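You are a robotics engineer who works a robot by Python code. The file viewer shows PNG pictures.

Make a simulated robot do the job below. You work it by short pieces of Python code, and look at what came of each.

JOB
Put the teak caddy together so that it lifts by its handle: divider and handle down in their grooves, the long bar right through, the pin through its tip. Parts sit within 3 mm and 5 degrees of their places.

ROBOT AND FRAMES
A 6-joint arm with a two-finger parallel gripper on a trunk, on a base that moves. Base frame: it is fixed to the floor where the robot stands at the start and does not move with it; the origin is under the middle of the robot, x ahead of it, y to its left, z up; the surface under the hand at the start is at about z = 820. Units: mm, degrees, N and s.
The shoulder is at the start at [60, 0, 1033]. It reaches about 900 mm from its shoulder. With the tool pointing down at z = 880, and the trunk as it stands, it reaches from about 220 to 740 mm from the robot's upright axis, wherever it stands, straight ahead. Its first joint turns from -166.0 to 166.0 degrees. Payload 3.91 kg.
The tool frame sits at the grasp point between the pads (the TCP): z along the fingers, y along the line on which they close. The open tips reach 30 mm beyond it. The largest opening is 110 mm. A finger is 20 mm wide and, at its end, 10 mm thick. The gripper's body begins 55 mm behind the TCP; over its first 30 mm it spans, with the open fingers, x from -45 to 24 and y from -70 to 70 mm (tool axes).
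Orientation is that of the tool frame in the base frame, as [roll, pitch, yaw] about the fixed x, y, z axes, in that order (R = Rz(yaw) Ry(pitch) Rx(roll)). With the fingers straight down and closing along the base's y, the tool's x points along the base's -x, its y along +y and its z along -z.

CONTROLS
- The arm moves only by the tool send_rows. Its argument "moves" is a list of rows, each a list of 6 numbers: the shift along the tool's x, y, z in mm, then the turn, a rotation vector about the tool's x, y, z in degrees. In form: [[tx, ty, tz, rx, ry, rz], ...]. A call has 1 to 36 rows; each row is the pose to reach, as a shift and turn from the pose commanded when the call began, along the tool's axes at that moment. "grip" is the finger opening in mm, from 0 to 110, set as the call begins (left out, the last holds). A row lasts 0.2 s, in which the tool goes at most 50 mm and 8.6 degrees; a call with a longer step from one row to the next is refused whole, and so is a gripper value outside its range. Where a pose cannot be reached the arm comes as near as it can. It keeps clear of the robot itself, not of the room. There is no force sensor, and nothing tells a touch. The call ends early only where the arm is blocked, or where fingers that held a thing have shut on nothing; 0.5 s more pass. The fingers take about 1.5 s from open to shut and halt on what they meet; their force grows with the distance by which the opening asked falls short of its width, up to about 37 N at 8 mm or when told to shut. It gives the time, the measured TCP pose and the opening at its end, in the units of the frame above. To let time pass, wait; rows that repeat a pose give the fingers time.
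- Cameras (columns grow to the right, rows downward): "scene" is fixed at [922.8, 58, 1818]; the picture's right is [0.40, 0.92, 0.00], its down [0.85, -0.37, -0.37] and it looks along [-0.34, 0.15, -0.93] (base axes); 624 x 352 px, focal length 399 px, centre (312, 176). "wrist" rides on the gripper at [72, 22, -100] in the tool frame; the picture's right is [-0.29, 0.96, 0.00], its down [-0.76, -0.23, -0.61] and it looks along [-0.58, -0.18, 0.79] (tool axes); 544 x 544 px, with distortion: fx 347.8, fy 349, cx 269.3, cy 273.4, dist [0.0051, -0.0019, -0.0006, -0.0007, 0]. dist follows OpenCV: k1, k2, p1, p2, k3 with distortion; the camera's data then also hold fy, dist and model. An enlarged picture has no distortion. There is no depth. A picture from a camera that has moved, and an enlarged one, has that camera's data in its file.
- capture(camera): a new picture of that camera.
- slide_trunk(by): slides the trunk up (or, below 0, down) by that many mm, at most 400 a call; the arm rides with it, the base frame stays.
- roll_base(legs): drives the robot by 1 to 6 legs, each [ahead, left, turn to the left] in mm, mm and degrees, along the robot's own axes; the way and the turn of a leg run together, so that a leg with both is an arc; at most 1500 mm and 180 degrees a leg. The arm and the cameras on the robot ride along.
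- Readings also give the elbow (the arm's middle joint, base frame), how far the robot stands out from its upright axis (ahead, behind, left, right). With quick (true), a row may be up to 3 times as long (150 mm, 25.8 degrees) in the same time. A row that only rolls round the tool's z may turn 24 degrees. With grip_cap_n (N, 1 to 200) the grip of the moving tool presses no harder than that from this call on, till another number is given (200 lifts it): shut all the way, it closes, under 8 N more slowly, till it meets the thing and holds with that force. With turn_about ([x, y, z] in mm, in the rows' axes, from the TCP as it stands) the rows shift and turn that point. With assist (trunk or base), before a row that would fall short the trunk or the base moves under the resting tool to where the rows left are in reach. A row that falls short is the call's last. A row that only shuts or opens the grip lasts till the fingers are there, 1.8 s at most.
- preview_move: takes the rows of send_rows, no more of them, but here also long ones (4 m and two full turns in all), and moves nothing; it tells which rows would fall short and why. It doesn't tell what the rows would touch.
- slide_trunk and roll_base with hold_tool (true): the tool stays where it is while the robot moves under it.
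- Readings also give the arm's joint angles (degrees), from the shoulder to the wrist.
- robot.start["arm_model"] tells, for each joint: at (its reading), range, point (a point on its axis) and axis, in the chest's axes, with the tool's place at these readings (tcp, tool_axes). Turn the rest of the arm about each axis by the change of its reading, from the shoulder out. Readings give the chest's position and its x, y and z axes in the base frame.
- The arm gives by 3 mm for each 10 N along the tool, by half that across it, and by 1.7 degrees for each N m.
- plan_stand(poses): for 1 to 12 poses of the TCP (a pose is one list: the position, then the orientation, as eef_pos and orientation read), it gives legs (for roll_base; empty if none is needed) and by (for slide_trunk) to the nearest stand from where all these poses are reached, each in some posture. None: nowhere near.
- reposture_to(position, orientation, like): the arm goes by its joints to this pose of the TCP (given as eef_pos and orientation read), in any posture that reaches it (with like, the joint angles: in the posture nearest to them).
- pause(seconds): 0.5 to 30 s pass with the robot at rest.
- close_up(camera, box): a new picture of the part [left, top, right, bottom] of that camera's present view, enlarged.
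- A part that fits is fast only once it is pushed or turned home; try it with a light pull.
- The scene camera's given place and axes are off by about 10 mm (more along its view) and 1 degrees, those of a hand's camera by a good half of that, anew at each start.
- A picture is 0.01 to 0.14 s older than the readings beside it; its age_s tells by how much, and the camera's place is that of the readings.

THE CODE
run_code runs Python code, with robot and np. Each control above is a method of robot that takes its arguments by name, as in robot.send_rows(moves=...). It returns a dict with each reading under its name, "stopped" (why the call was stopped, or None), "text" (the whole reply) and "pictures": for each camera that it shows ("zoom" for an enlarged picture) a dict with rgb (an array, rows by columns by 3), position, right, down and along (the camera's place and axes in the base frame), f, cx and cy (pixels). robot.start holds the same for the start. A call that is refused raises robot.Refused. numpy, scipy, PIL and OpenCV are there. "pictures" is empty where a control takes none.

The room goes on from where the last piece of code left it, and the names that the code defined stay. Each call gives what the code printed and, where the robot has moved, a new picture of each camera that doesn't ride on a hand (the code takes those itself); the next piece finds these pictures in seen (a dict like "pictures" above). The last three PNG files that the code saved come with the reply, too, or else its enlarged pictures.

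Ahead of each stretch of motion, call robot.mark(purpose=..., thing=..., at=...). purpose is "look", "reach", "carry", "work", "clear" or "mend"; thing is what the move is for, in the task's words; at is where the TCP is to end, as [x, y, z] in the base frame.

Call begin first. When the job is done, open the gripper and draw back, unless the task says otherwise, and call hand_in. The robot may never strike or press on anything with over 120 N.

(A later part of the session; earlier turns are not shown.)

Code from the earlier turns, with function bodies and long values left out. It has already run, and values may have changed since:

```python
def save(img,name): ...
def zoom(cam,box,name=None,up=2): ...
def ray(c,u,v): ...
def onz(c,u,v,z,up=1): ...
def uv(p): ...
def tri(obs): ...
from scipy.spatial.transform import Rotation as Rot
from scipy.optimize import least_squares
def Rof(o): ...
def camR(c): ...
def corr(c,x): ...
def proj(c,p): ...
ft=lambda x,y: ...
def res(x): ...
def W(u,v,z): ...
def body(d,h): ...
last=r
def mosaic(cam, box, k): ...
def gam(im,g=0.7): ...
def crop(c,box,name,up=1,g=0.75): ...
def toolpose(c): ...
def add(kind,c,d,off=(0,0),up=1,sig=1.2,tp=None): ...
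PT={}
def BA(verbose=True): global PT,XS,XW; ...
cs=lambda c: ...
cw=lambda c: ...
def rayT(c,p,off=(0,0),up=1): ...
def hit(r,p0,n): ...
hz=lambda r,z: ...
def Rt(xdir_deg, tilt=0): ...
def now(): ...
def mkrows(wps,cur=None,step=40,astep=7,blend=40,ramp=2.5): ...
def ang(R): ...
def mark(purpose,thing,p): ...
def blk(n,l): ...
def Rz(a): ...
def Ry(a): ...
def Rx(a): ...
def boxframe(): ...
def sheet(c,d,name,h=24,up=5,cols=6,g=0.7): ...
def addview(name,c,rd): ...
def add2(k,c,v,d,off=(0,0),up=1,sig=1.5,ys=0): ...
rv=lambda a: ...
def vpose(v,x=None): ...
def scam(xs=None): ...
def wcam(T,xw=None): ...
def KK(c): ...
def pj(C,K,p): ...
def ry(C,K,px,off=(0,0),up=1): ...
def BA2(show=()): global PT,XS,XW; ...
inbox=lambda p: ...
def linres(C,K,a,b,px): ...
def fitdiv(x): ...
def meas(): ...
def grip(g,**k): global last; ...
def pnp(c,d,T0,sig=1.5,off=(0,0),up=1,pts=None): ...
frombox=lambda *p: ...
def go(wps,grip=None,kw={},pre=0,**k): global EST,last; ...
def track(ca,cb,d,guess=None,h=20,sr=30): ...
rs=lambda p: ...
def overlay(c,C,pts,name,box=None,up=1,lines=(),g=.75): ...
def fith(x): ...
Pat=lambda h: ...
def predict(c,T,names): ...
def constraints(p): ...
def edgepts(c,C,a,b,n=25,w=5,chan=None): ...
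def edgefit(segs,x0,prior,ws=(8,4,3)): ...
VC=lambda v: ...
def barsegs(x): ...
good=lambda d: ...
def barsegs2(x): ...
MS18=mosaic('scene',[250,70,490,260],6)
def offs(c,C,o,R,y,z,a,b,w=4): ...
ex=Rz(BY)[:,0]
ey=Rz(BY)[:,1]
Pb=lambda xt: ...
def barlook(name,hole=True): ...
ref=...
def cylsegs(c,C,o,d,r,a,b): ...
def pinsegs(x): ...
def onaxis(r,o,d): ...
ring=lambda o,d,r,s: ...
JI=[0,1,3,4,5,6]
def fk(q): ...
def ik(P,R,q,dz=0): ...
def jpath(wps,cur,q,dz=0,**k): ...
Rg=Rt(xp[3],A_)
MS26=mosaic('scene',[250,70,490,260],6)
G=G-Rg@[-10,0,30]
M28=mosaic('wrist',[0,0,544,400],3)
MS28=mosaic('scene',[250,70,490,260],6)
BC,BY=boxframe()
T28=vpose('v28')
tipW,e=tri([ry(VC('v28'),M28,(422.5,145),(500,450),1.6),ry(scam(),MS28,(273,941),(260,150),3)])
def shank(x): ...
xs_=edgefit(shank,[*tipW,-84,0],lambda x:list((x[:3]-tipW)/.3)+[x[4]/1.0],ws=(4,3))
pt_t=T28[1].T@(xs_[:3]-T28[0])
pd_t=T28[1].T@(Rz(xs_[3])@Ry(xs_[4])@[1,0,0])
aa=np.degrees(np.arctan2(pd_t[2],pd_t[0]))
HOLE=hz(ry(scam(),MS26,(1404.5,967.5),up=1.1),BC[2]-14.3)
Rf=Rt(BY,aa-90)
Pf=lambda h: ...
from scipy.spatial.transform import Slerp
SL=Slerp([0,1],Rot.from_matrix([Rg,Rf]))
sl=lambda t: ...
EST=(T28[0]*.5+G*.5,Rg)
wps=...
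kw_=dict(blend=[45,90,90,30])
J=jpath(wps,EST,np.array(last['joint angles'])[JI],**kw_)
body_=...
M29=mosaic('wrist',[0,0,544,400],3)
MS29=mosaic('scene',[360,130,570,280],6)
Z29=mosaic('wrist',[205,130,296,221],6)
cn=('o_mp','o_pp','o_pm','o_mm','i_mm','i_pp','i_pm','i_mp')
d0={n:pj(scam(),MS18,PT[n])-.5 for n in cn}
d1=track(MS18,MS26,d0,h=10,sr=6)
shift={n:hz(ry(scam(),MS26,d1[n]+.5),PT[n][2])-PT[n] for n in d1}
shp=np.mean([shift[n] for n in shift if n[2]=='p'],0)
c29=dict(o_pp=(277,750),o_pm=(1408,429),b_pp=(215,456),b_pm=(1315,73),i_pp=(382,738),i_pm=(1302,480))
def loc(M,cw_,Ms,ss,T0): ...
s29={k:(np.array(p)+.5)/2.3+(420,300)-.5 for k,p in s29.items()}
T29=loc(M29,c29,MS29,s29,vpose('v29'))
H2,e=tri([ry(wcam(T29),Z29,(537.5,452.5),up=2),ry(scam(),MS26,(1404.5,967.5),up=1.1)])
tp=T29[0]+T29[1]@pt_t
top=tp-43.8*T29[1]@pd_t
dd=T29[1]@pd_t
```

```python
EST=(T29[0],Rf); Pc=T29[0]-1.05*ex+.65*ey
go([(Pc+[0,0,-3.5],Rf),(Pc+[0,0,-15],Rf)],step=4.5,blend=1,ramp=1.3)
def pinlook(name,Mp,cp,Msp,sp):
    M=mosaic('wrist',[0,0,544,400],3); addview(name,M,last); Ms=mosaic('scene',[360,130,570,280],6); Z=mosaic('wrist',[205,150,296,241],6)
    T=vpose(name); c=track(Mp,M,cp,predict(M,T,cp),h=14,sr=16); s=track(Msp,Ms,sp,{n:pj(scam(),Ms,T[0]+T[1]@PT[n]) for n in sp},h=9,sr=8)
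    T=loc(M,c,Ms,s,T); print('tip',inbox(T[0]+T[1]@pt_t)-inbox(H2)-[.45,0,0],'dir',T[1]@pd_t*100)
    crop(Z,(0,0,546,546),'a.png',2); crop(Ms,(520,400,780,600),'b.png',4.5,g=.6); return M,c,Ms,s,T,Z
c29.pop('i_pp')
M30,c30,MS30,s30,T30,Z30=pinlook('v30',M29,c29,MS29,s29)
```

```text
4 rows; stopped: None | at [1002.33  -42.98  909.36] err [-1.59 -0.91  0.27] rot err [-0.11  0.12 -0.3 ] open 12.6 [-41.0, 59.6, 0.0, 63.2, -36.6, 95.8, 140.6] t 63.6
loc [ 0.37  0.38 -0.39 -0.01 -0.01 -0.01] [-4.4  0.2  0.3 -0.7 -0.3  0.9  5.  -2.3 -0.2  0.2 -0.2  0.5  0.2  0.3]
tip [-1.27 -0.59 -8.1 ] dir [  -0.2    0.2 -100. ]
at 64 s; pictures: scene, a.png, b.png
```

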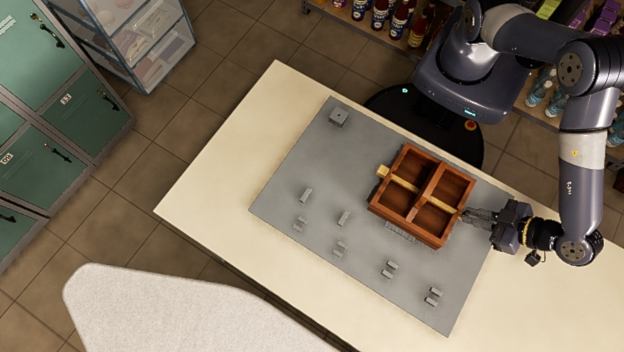

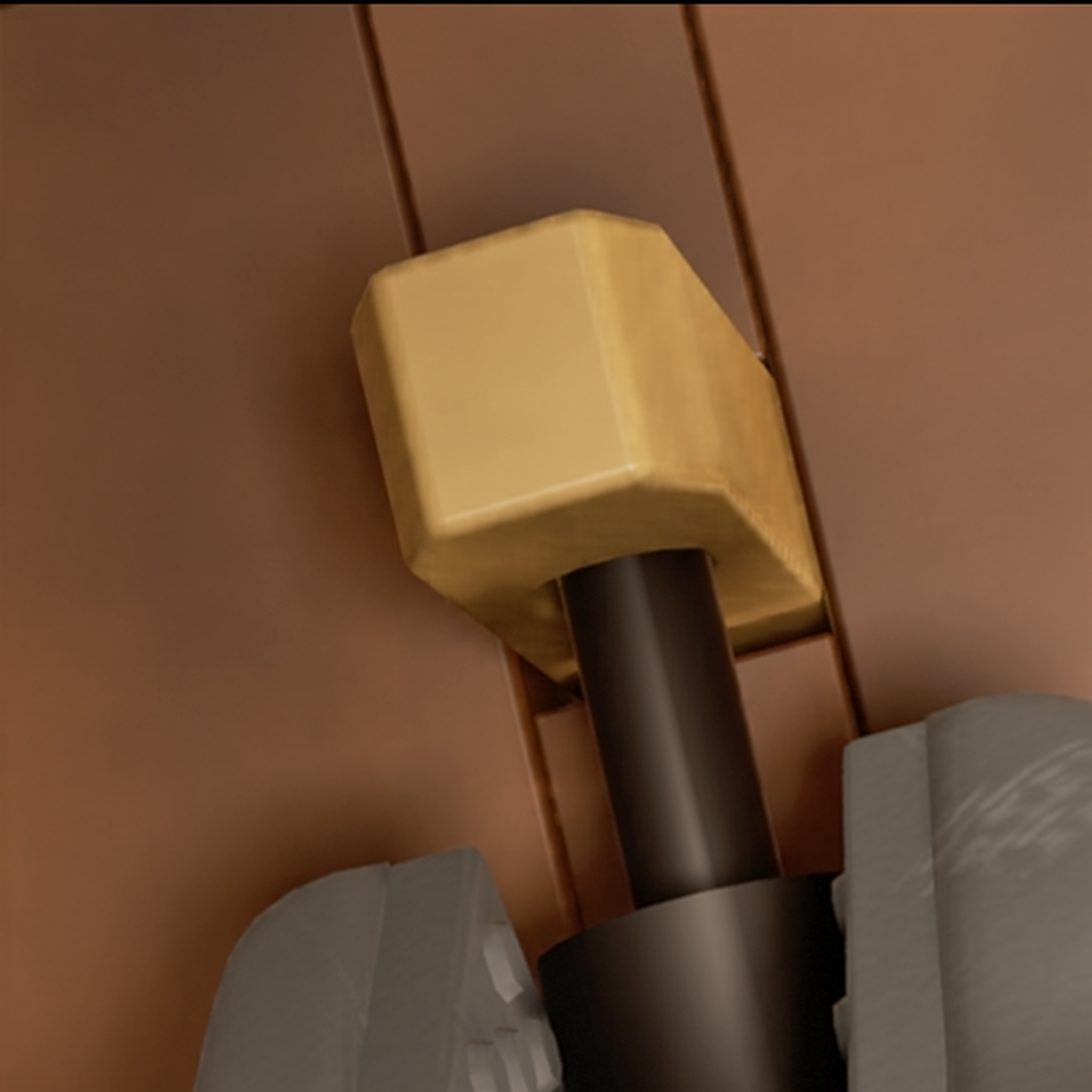

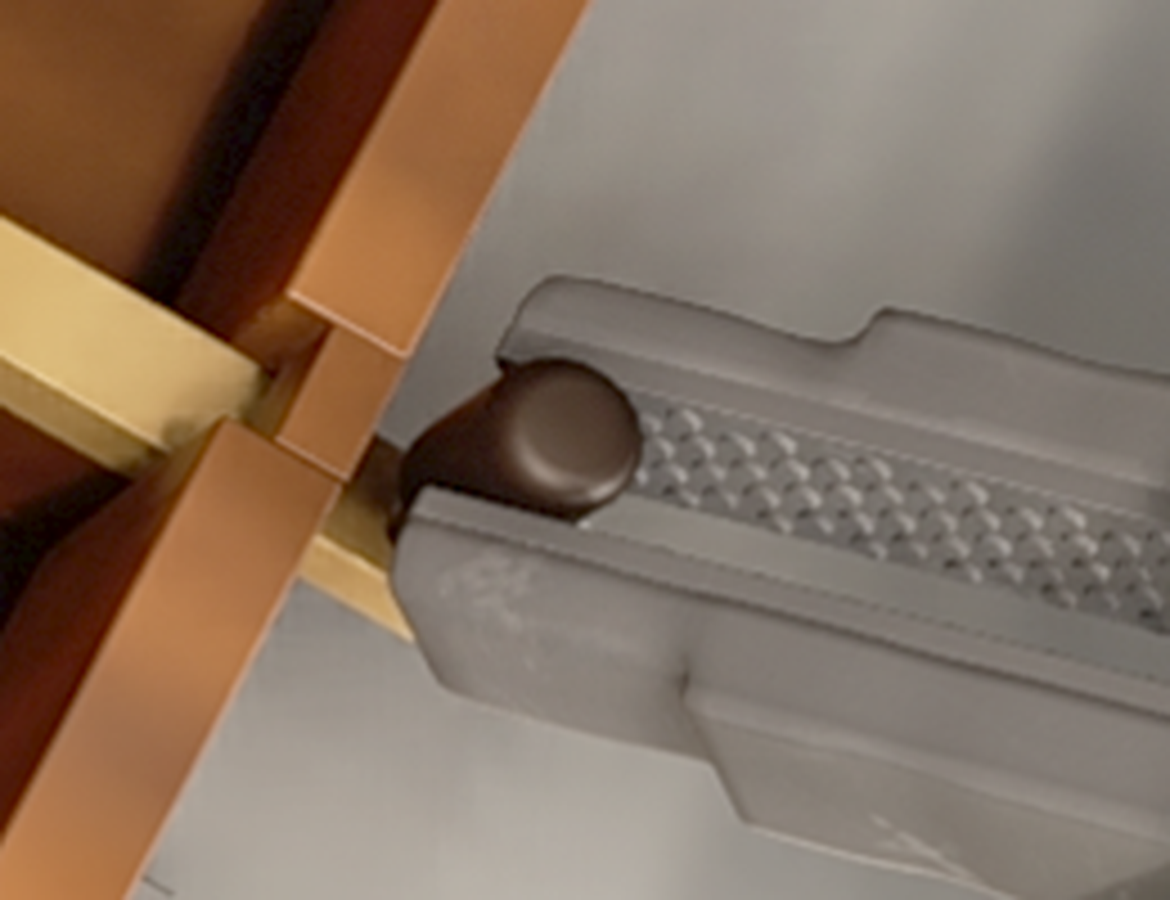

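```python
mark('work','pin',Pc+[0,0,-29.6])
Pc=Pc+.8*ex+.4*ey
go([(Pc+[0,0,-19],Rf),(Pc+[0,0,-29.6],Rf)],step=4,blend=1,ramp=1.4)
c30={n:p for n,p in c30.items() if n in('o_pm','b_pp','b_pm')}
M31,c31,MS31,s31,T31,Z31=pinlook('v31',M30,c30,MS30,s30)
crop(MS31,(60,40,800,760),'c.png',1.6)
```

```text
5 rows; stopped: None | at [1003.78  -42.92  895.13] err [-0.94 -1.26  0.64] rot err [-0.08  0.17 -0.21] open 12.6 [-41.1, 61.1, 0.0, 62.9, -36.5, 94.9, 141.4] t 64.9
loc [ 0.13  0.51  0.18 -0.02  0.01 -0.02] [ 0.1 -1.  -0.3  0.8 -0.6 -0.3 -0.3  0.1  0.2 -0. ]
tip [ -0.11  -0.43 -21.74] dir [  -0.32    0.24 -100.  ]
at 65 s; pictures: scene, a.png, b.png, c.png
```

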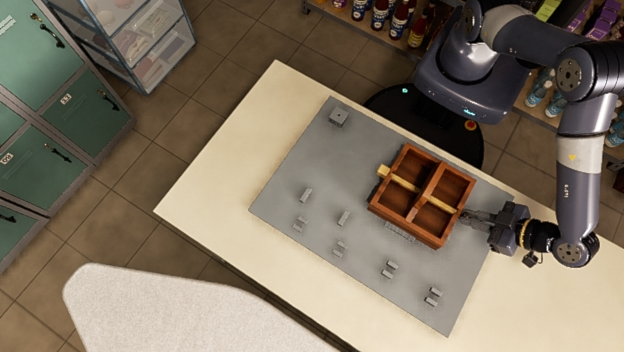

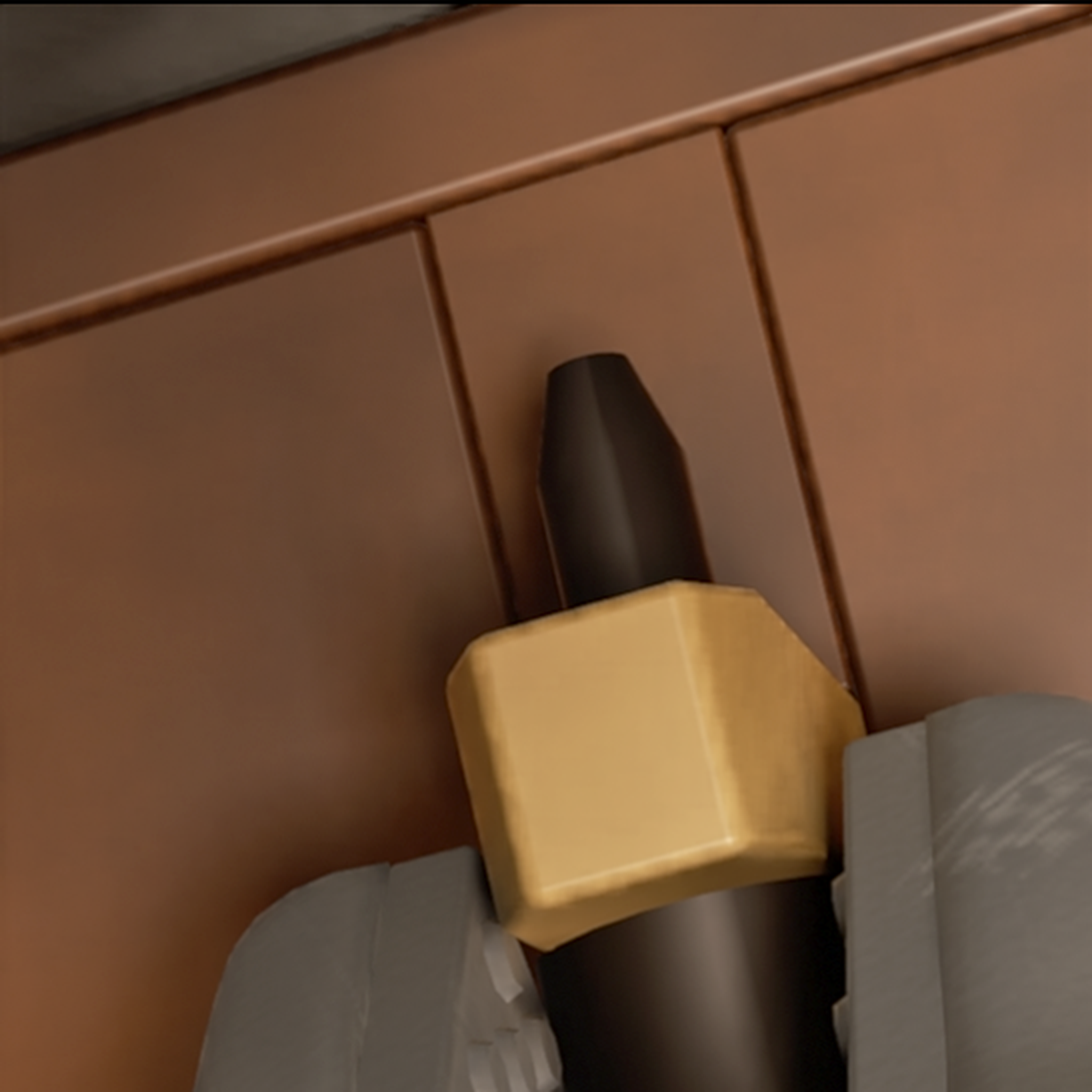

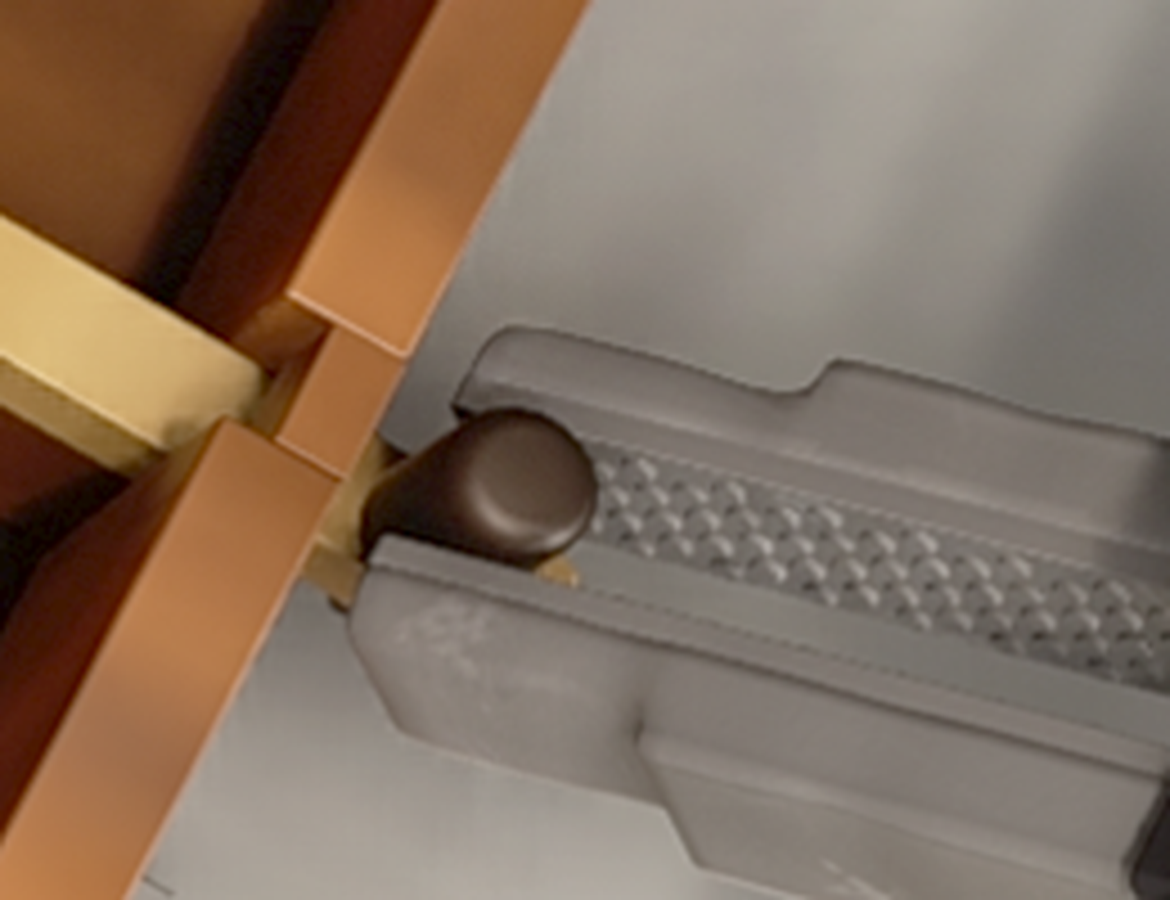

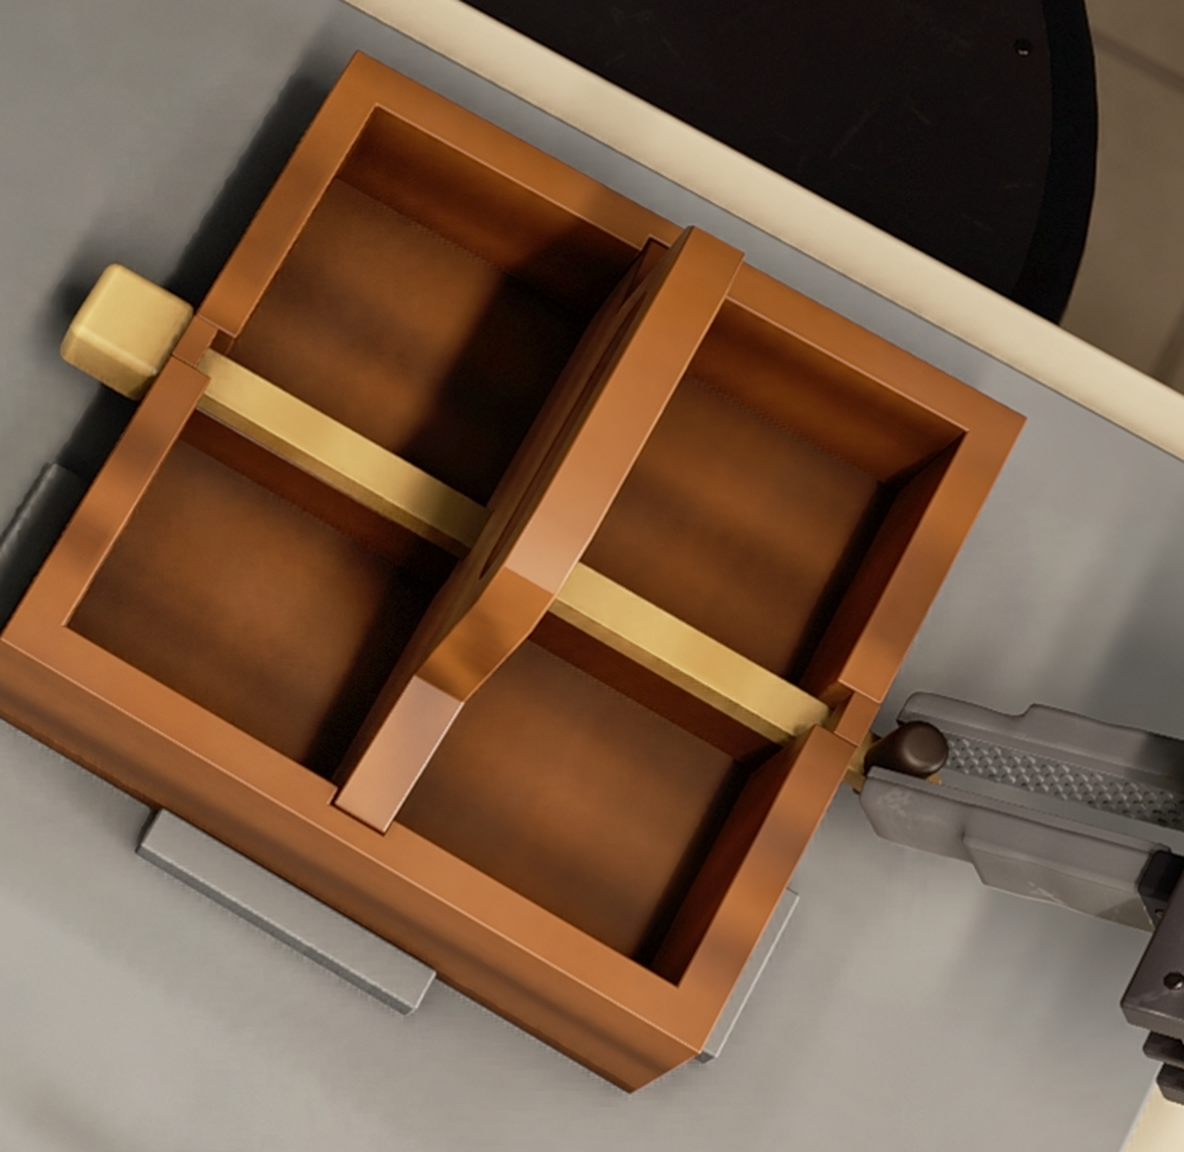

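```python
Pe=EST[0]-70*Rf[:,2]+[15,0,70]
mark('clear','pin',Pe)
grip(40)
go([(EST[0]-55*Rf[:,2],Rf),(Pe,Rf)],grip=70,step=28,blend=30)
M32=mosaic('wrist',[0,0,544,400],3); addview('v32',M32,last); crop(M32,(0,0,1632,1200),'a.png',1)
MS32=mosaic('scene',[250,70,490,260],6); crop(MS32,(680,400,1400,1120),'b.png',1.7)
rf=dict(head=np.array((872,640))/1.1,head2=np.array((842,680))/1.1,tip=np.array((1432,992))/1.1,**ref)
print({n:(p-rf[n])*.42 for n,p in track(MS26,MS32,rf,h=10,sr=10).items()})
```

```text
grip 40.3 None [1003.22  -43.13  894.87] err [-1.49 -1.47  0.38]
7 rows; stopped: None | at [1073.71  -40.44 1007.99] err [-1.05  0.77  0.26] rot err [-0.25  0.11 -0.35] open 69.5 [-46.2, 58.6, 0.0, 45.7, -36.4, 113.3, 133.4] t 67.6
{'head': array([-0.21, -0.27]), 'head2': array([-0.14, -0.53]), 'tip': array([-0.41,  0.02]), 'ht': array([-0.01, -0.01]), 'he': array([ 0., -0.]), 'b1': array([-0.  ,  0.09]), 'b2': array([-0., -0.])}
at 68 s; pictures: scene, a.png, b.png
```

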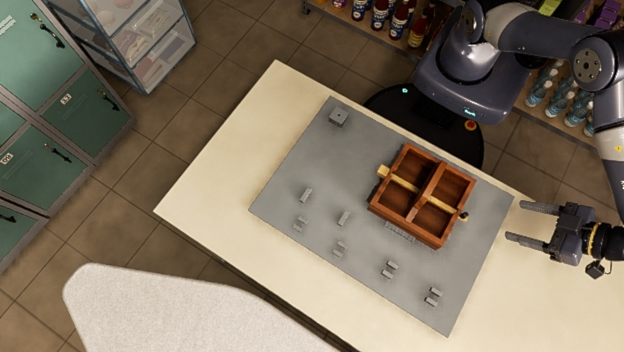

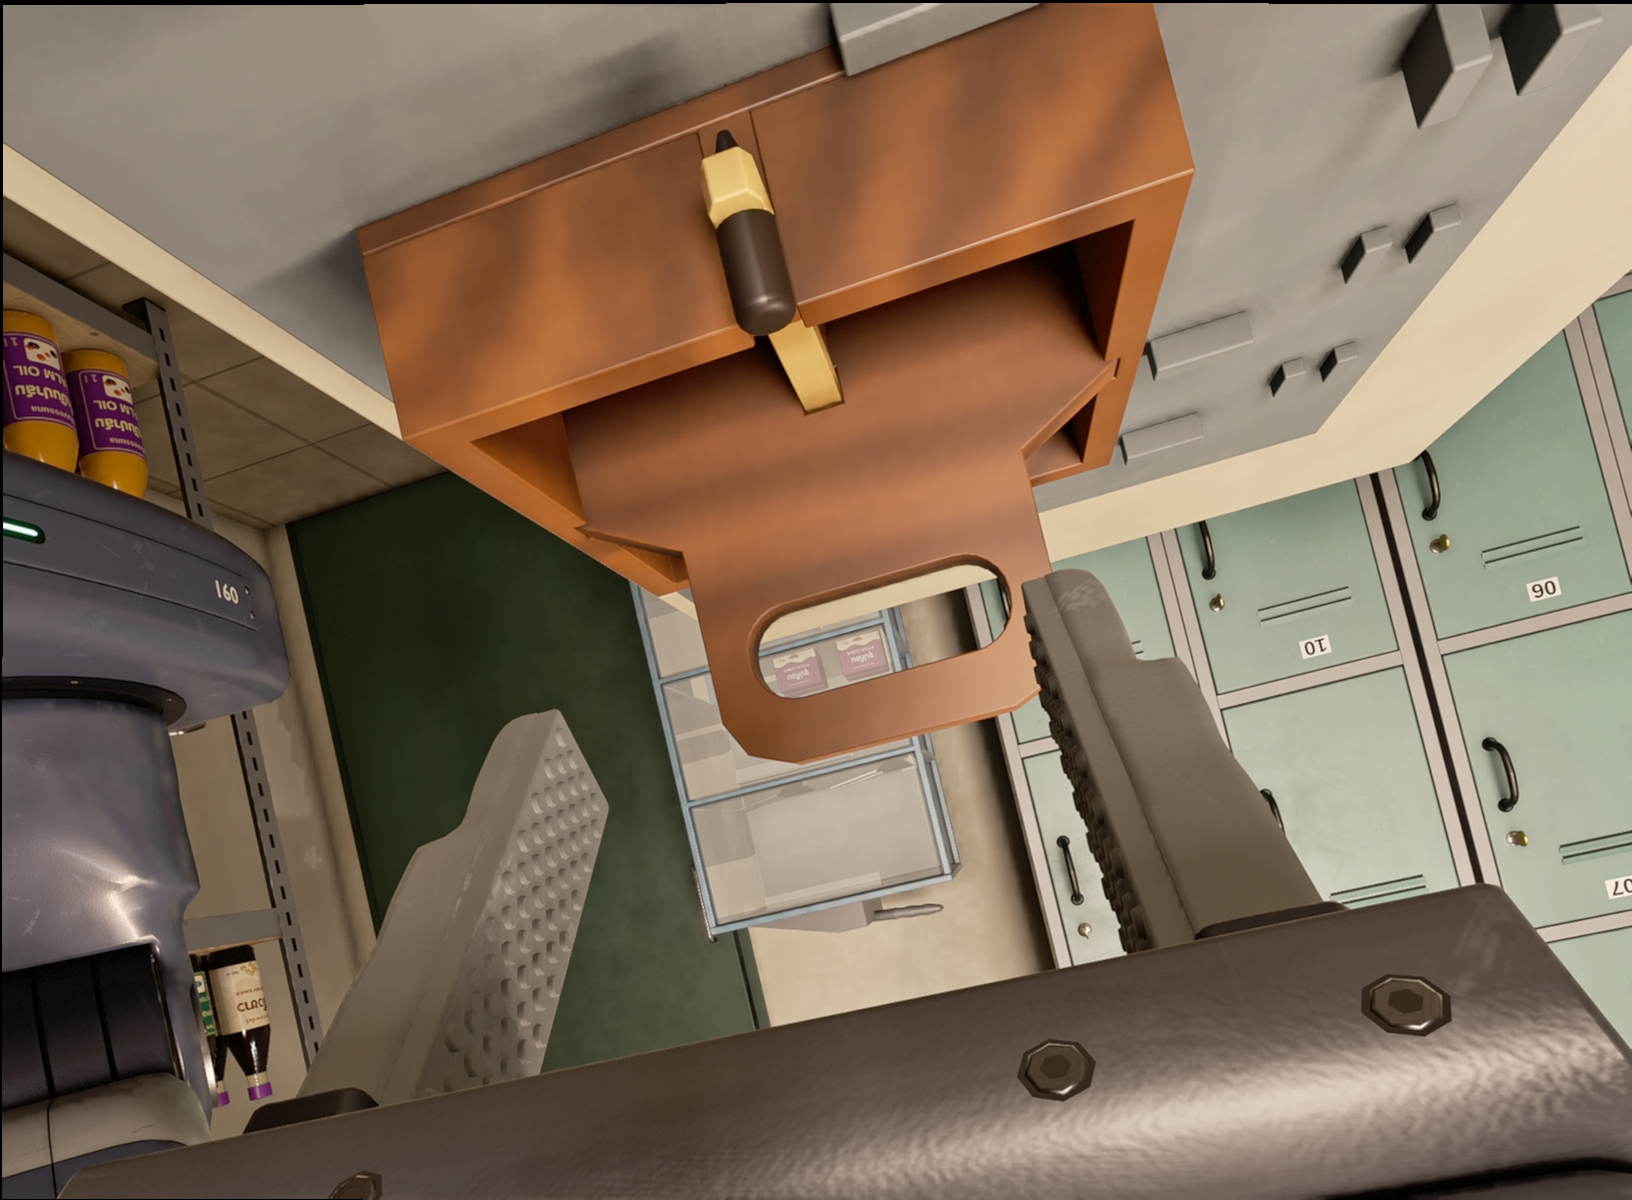

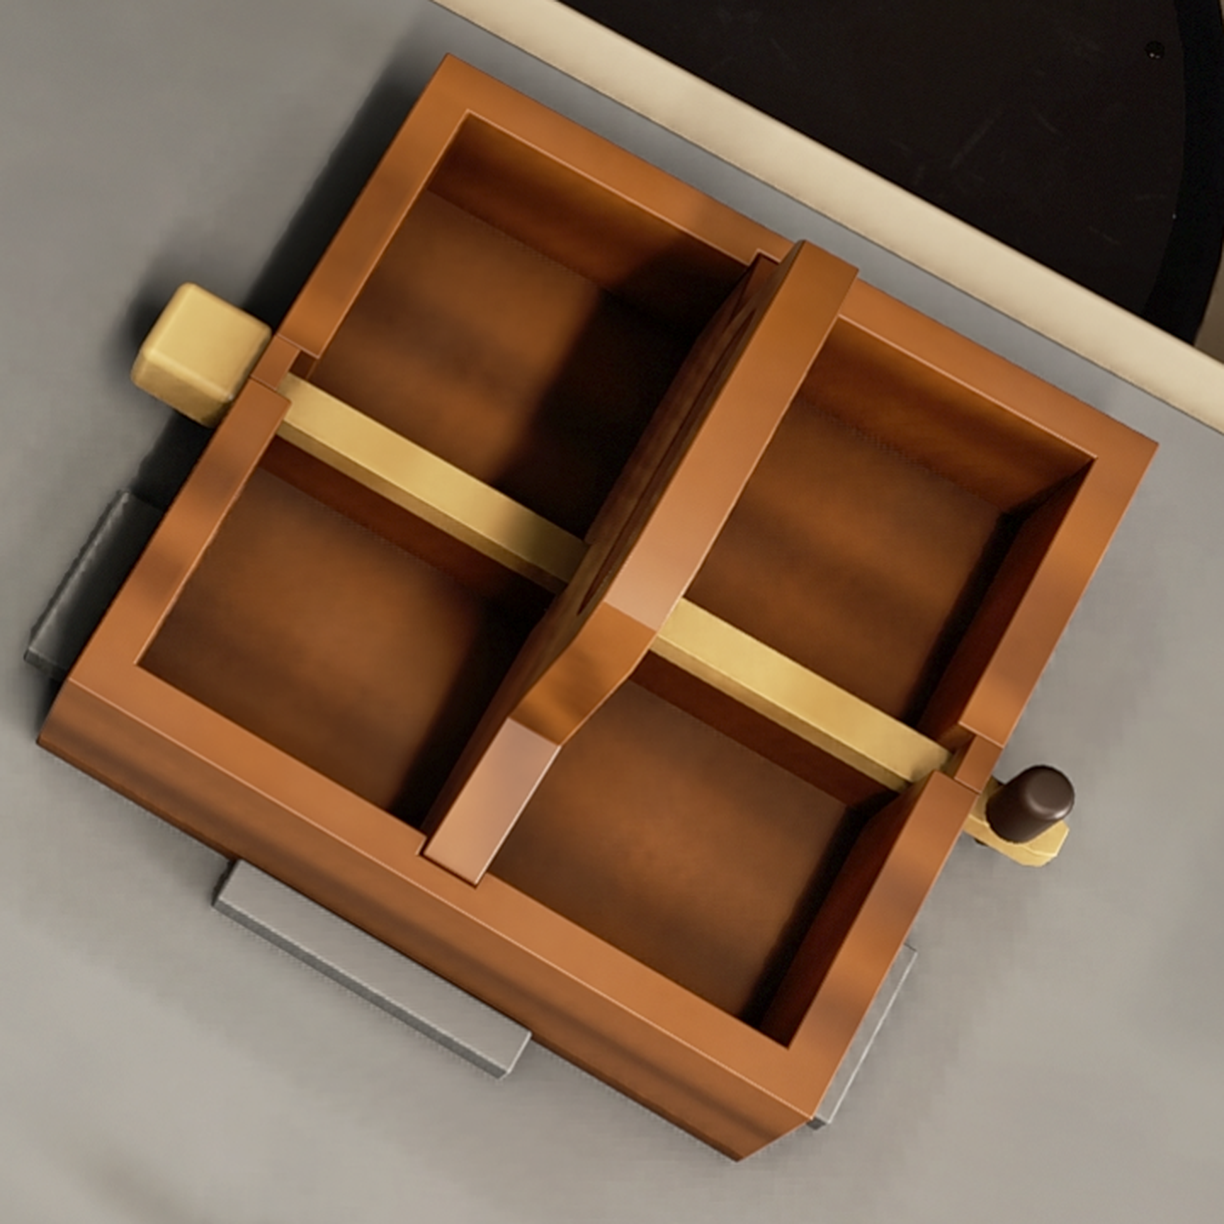

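Request:
hand_in()

```text
Handed in.
```

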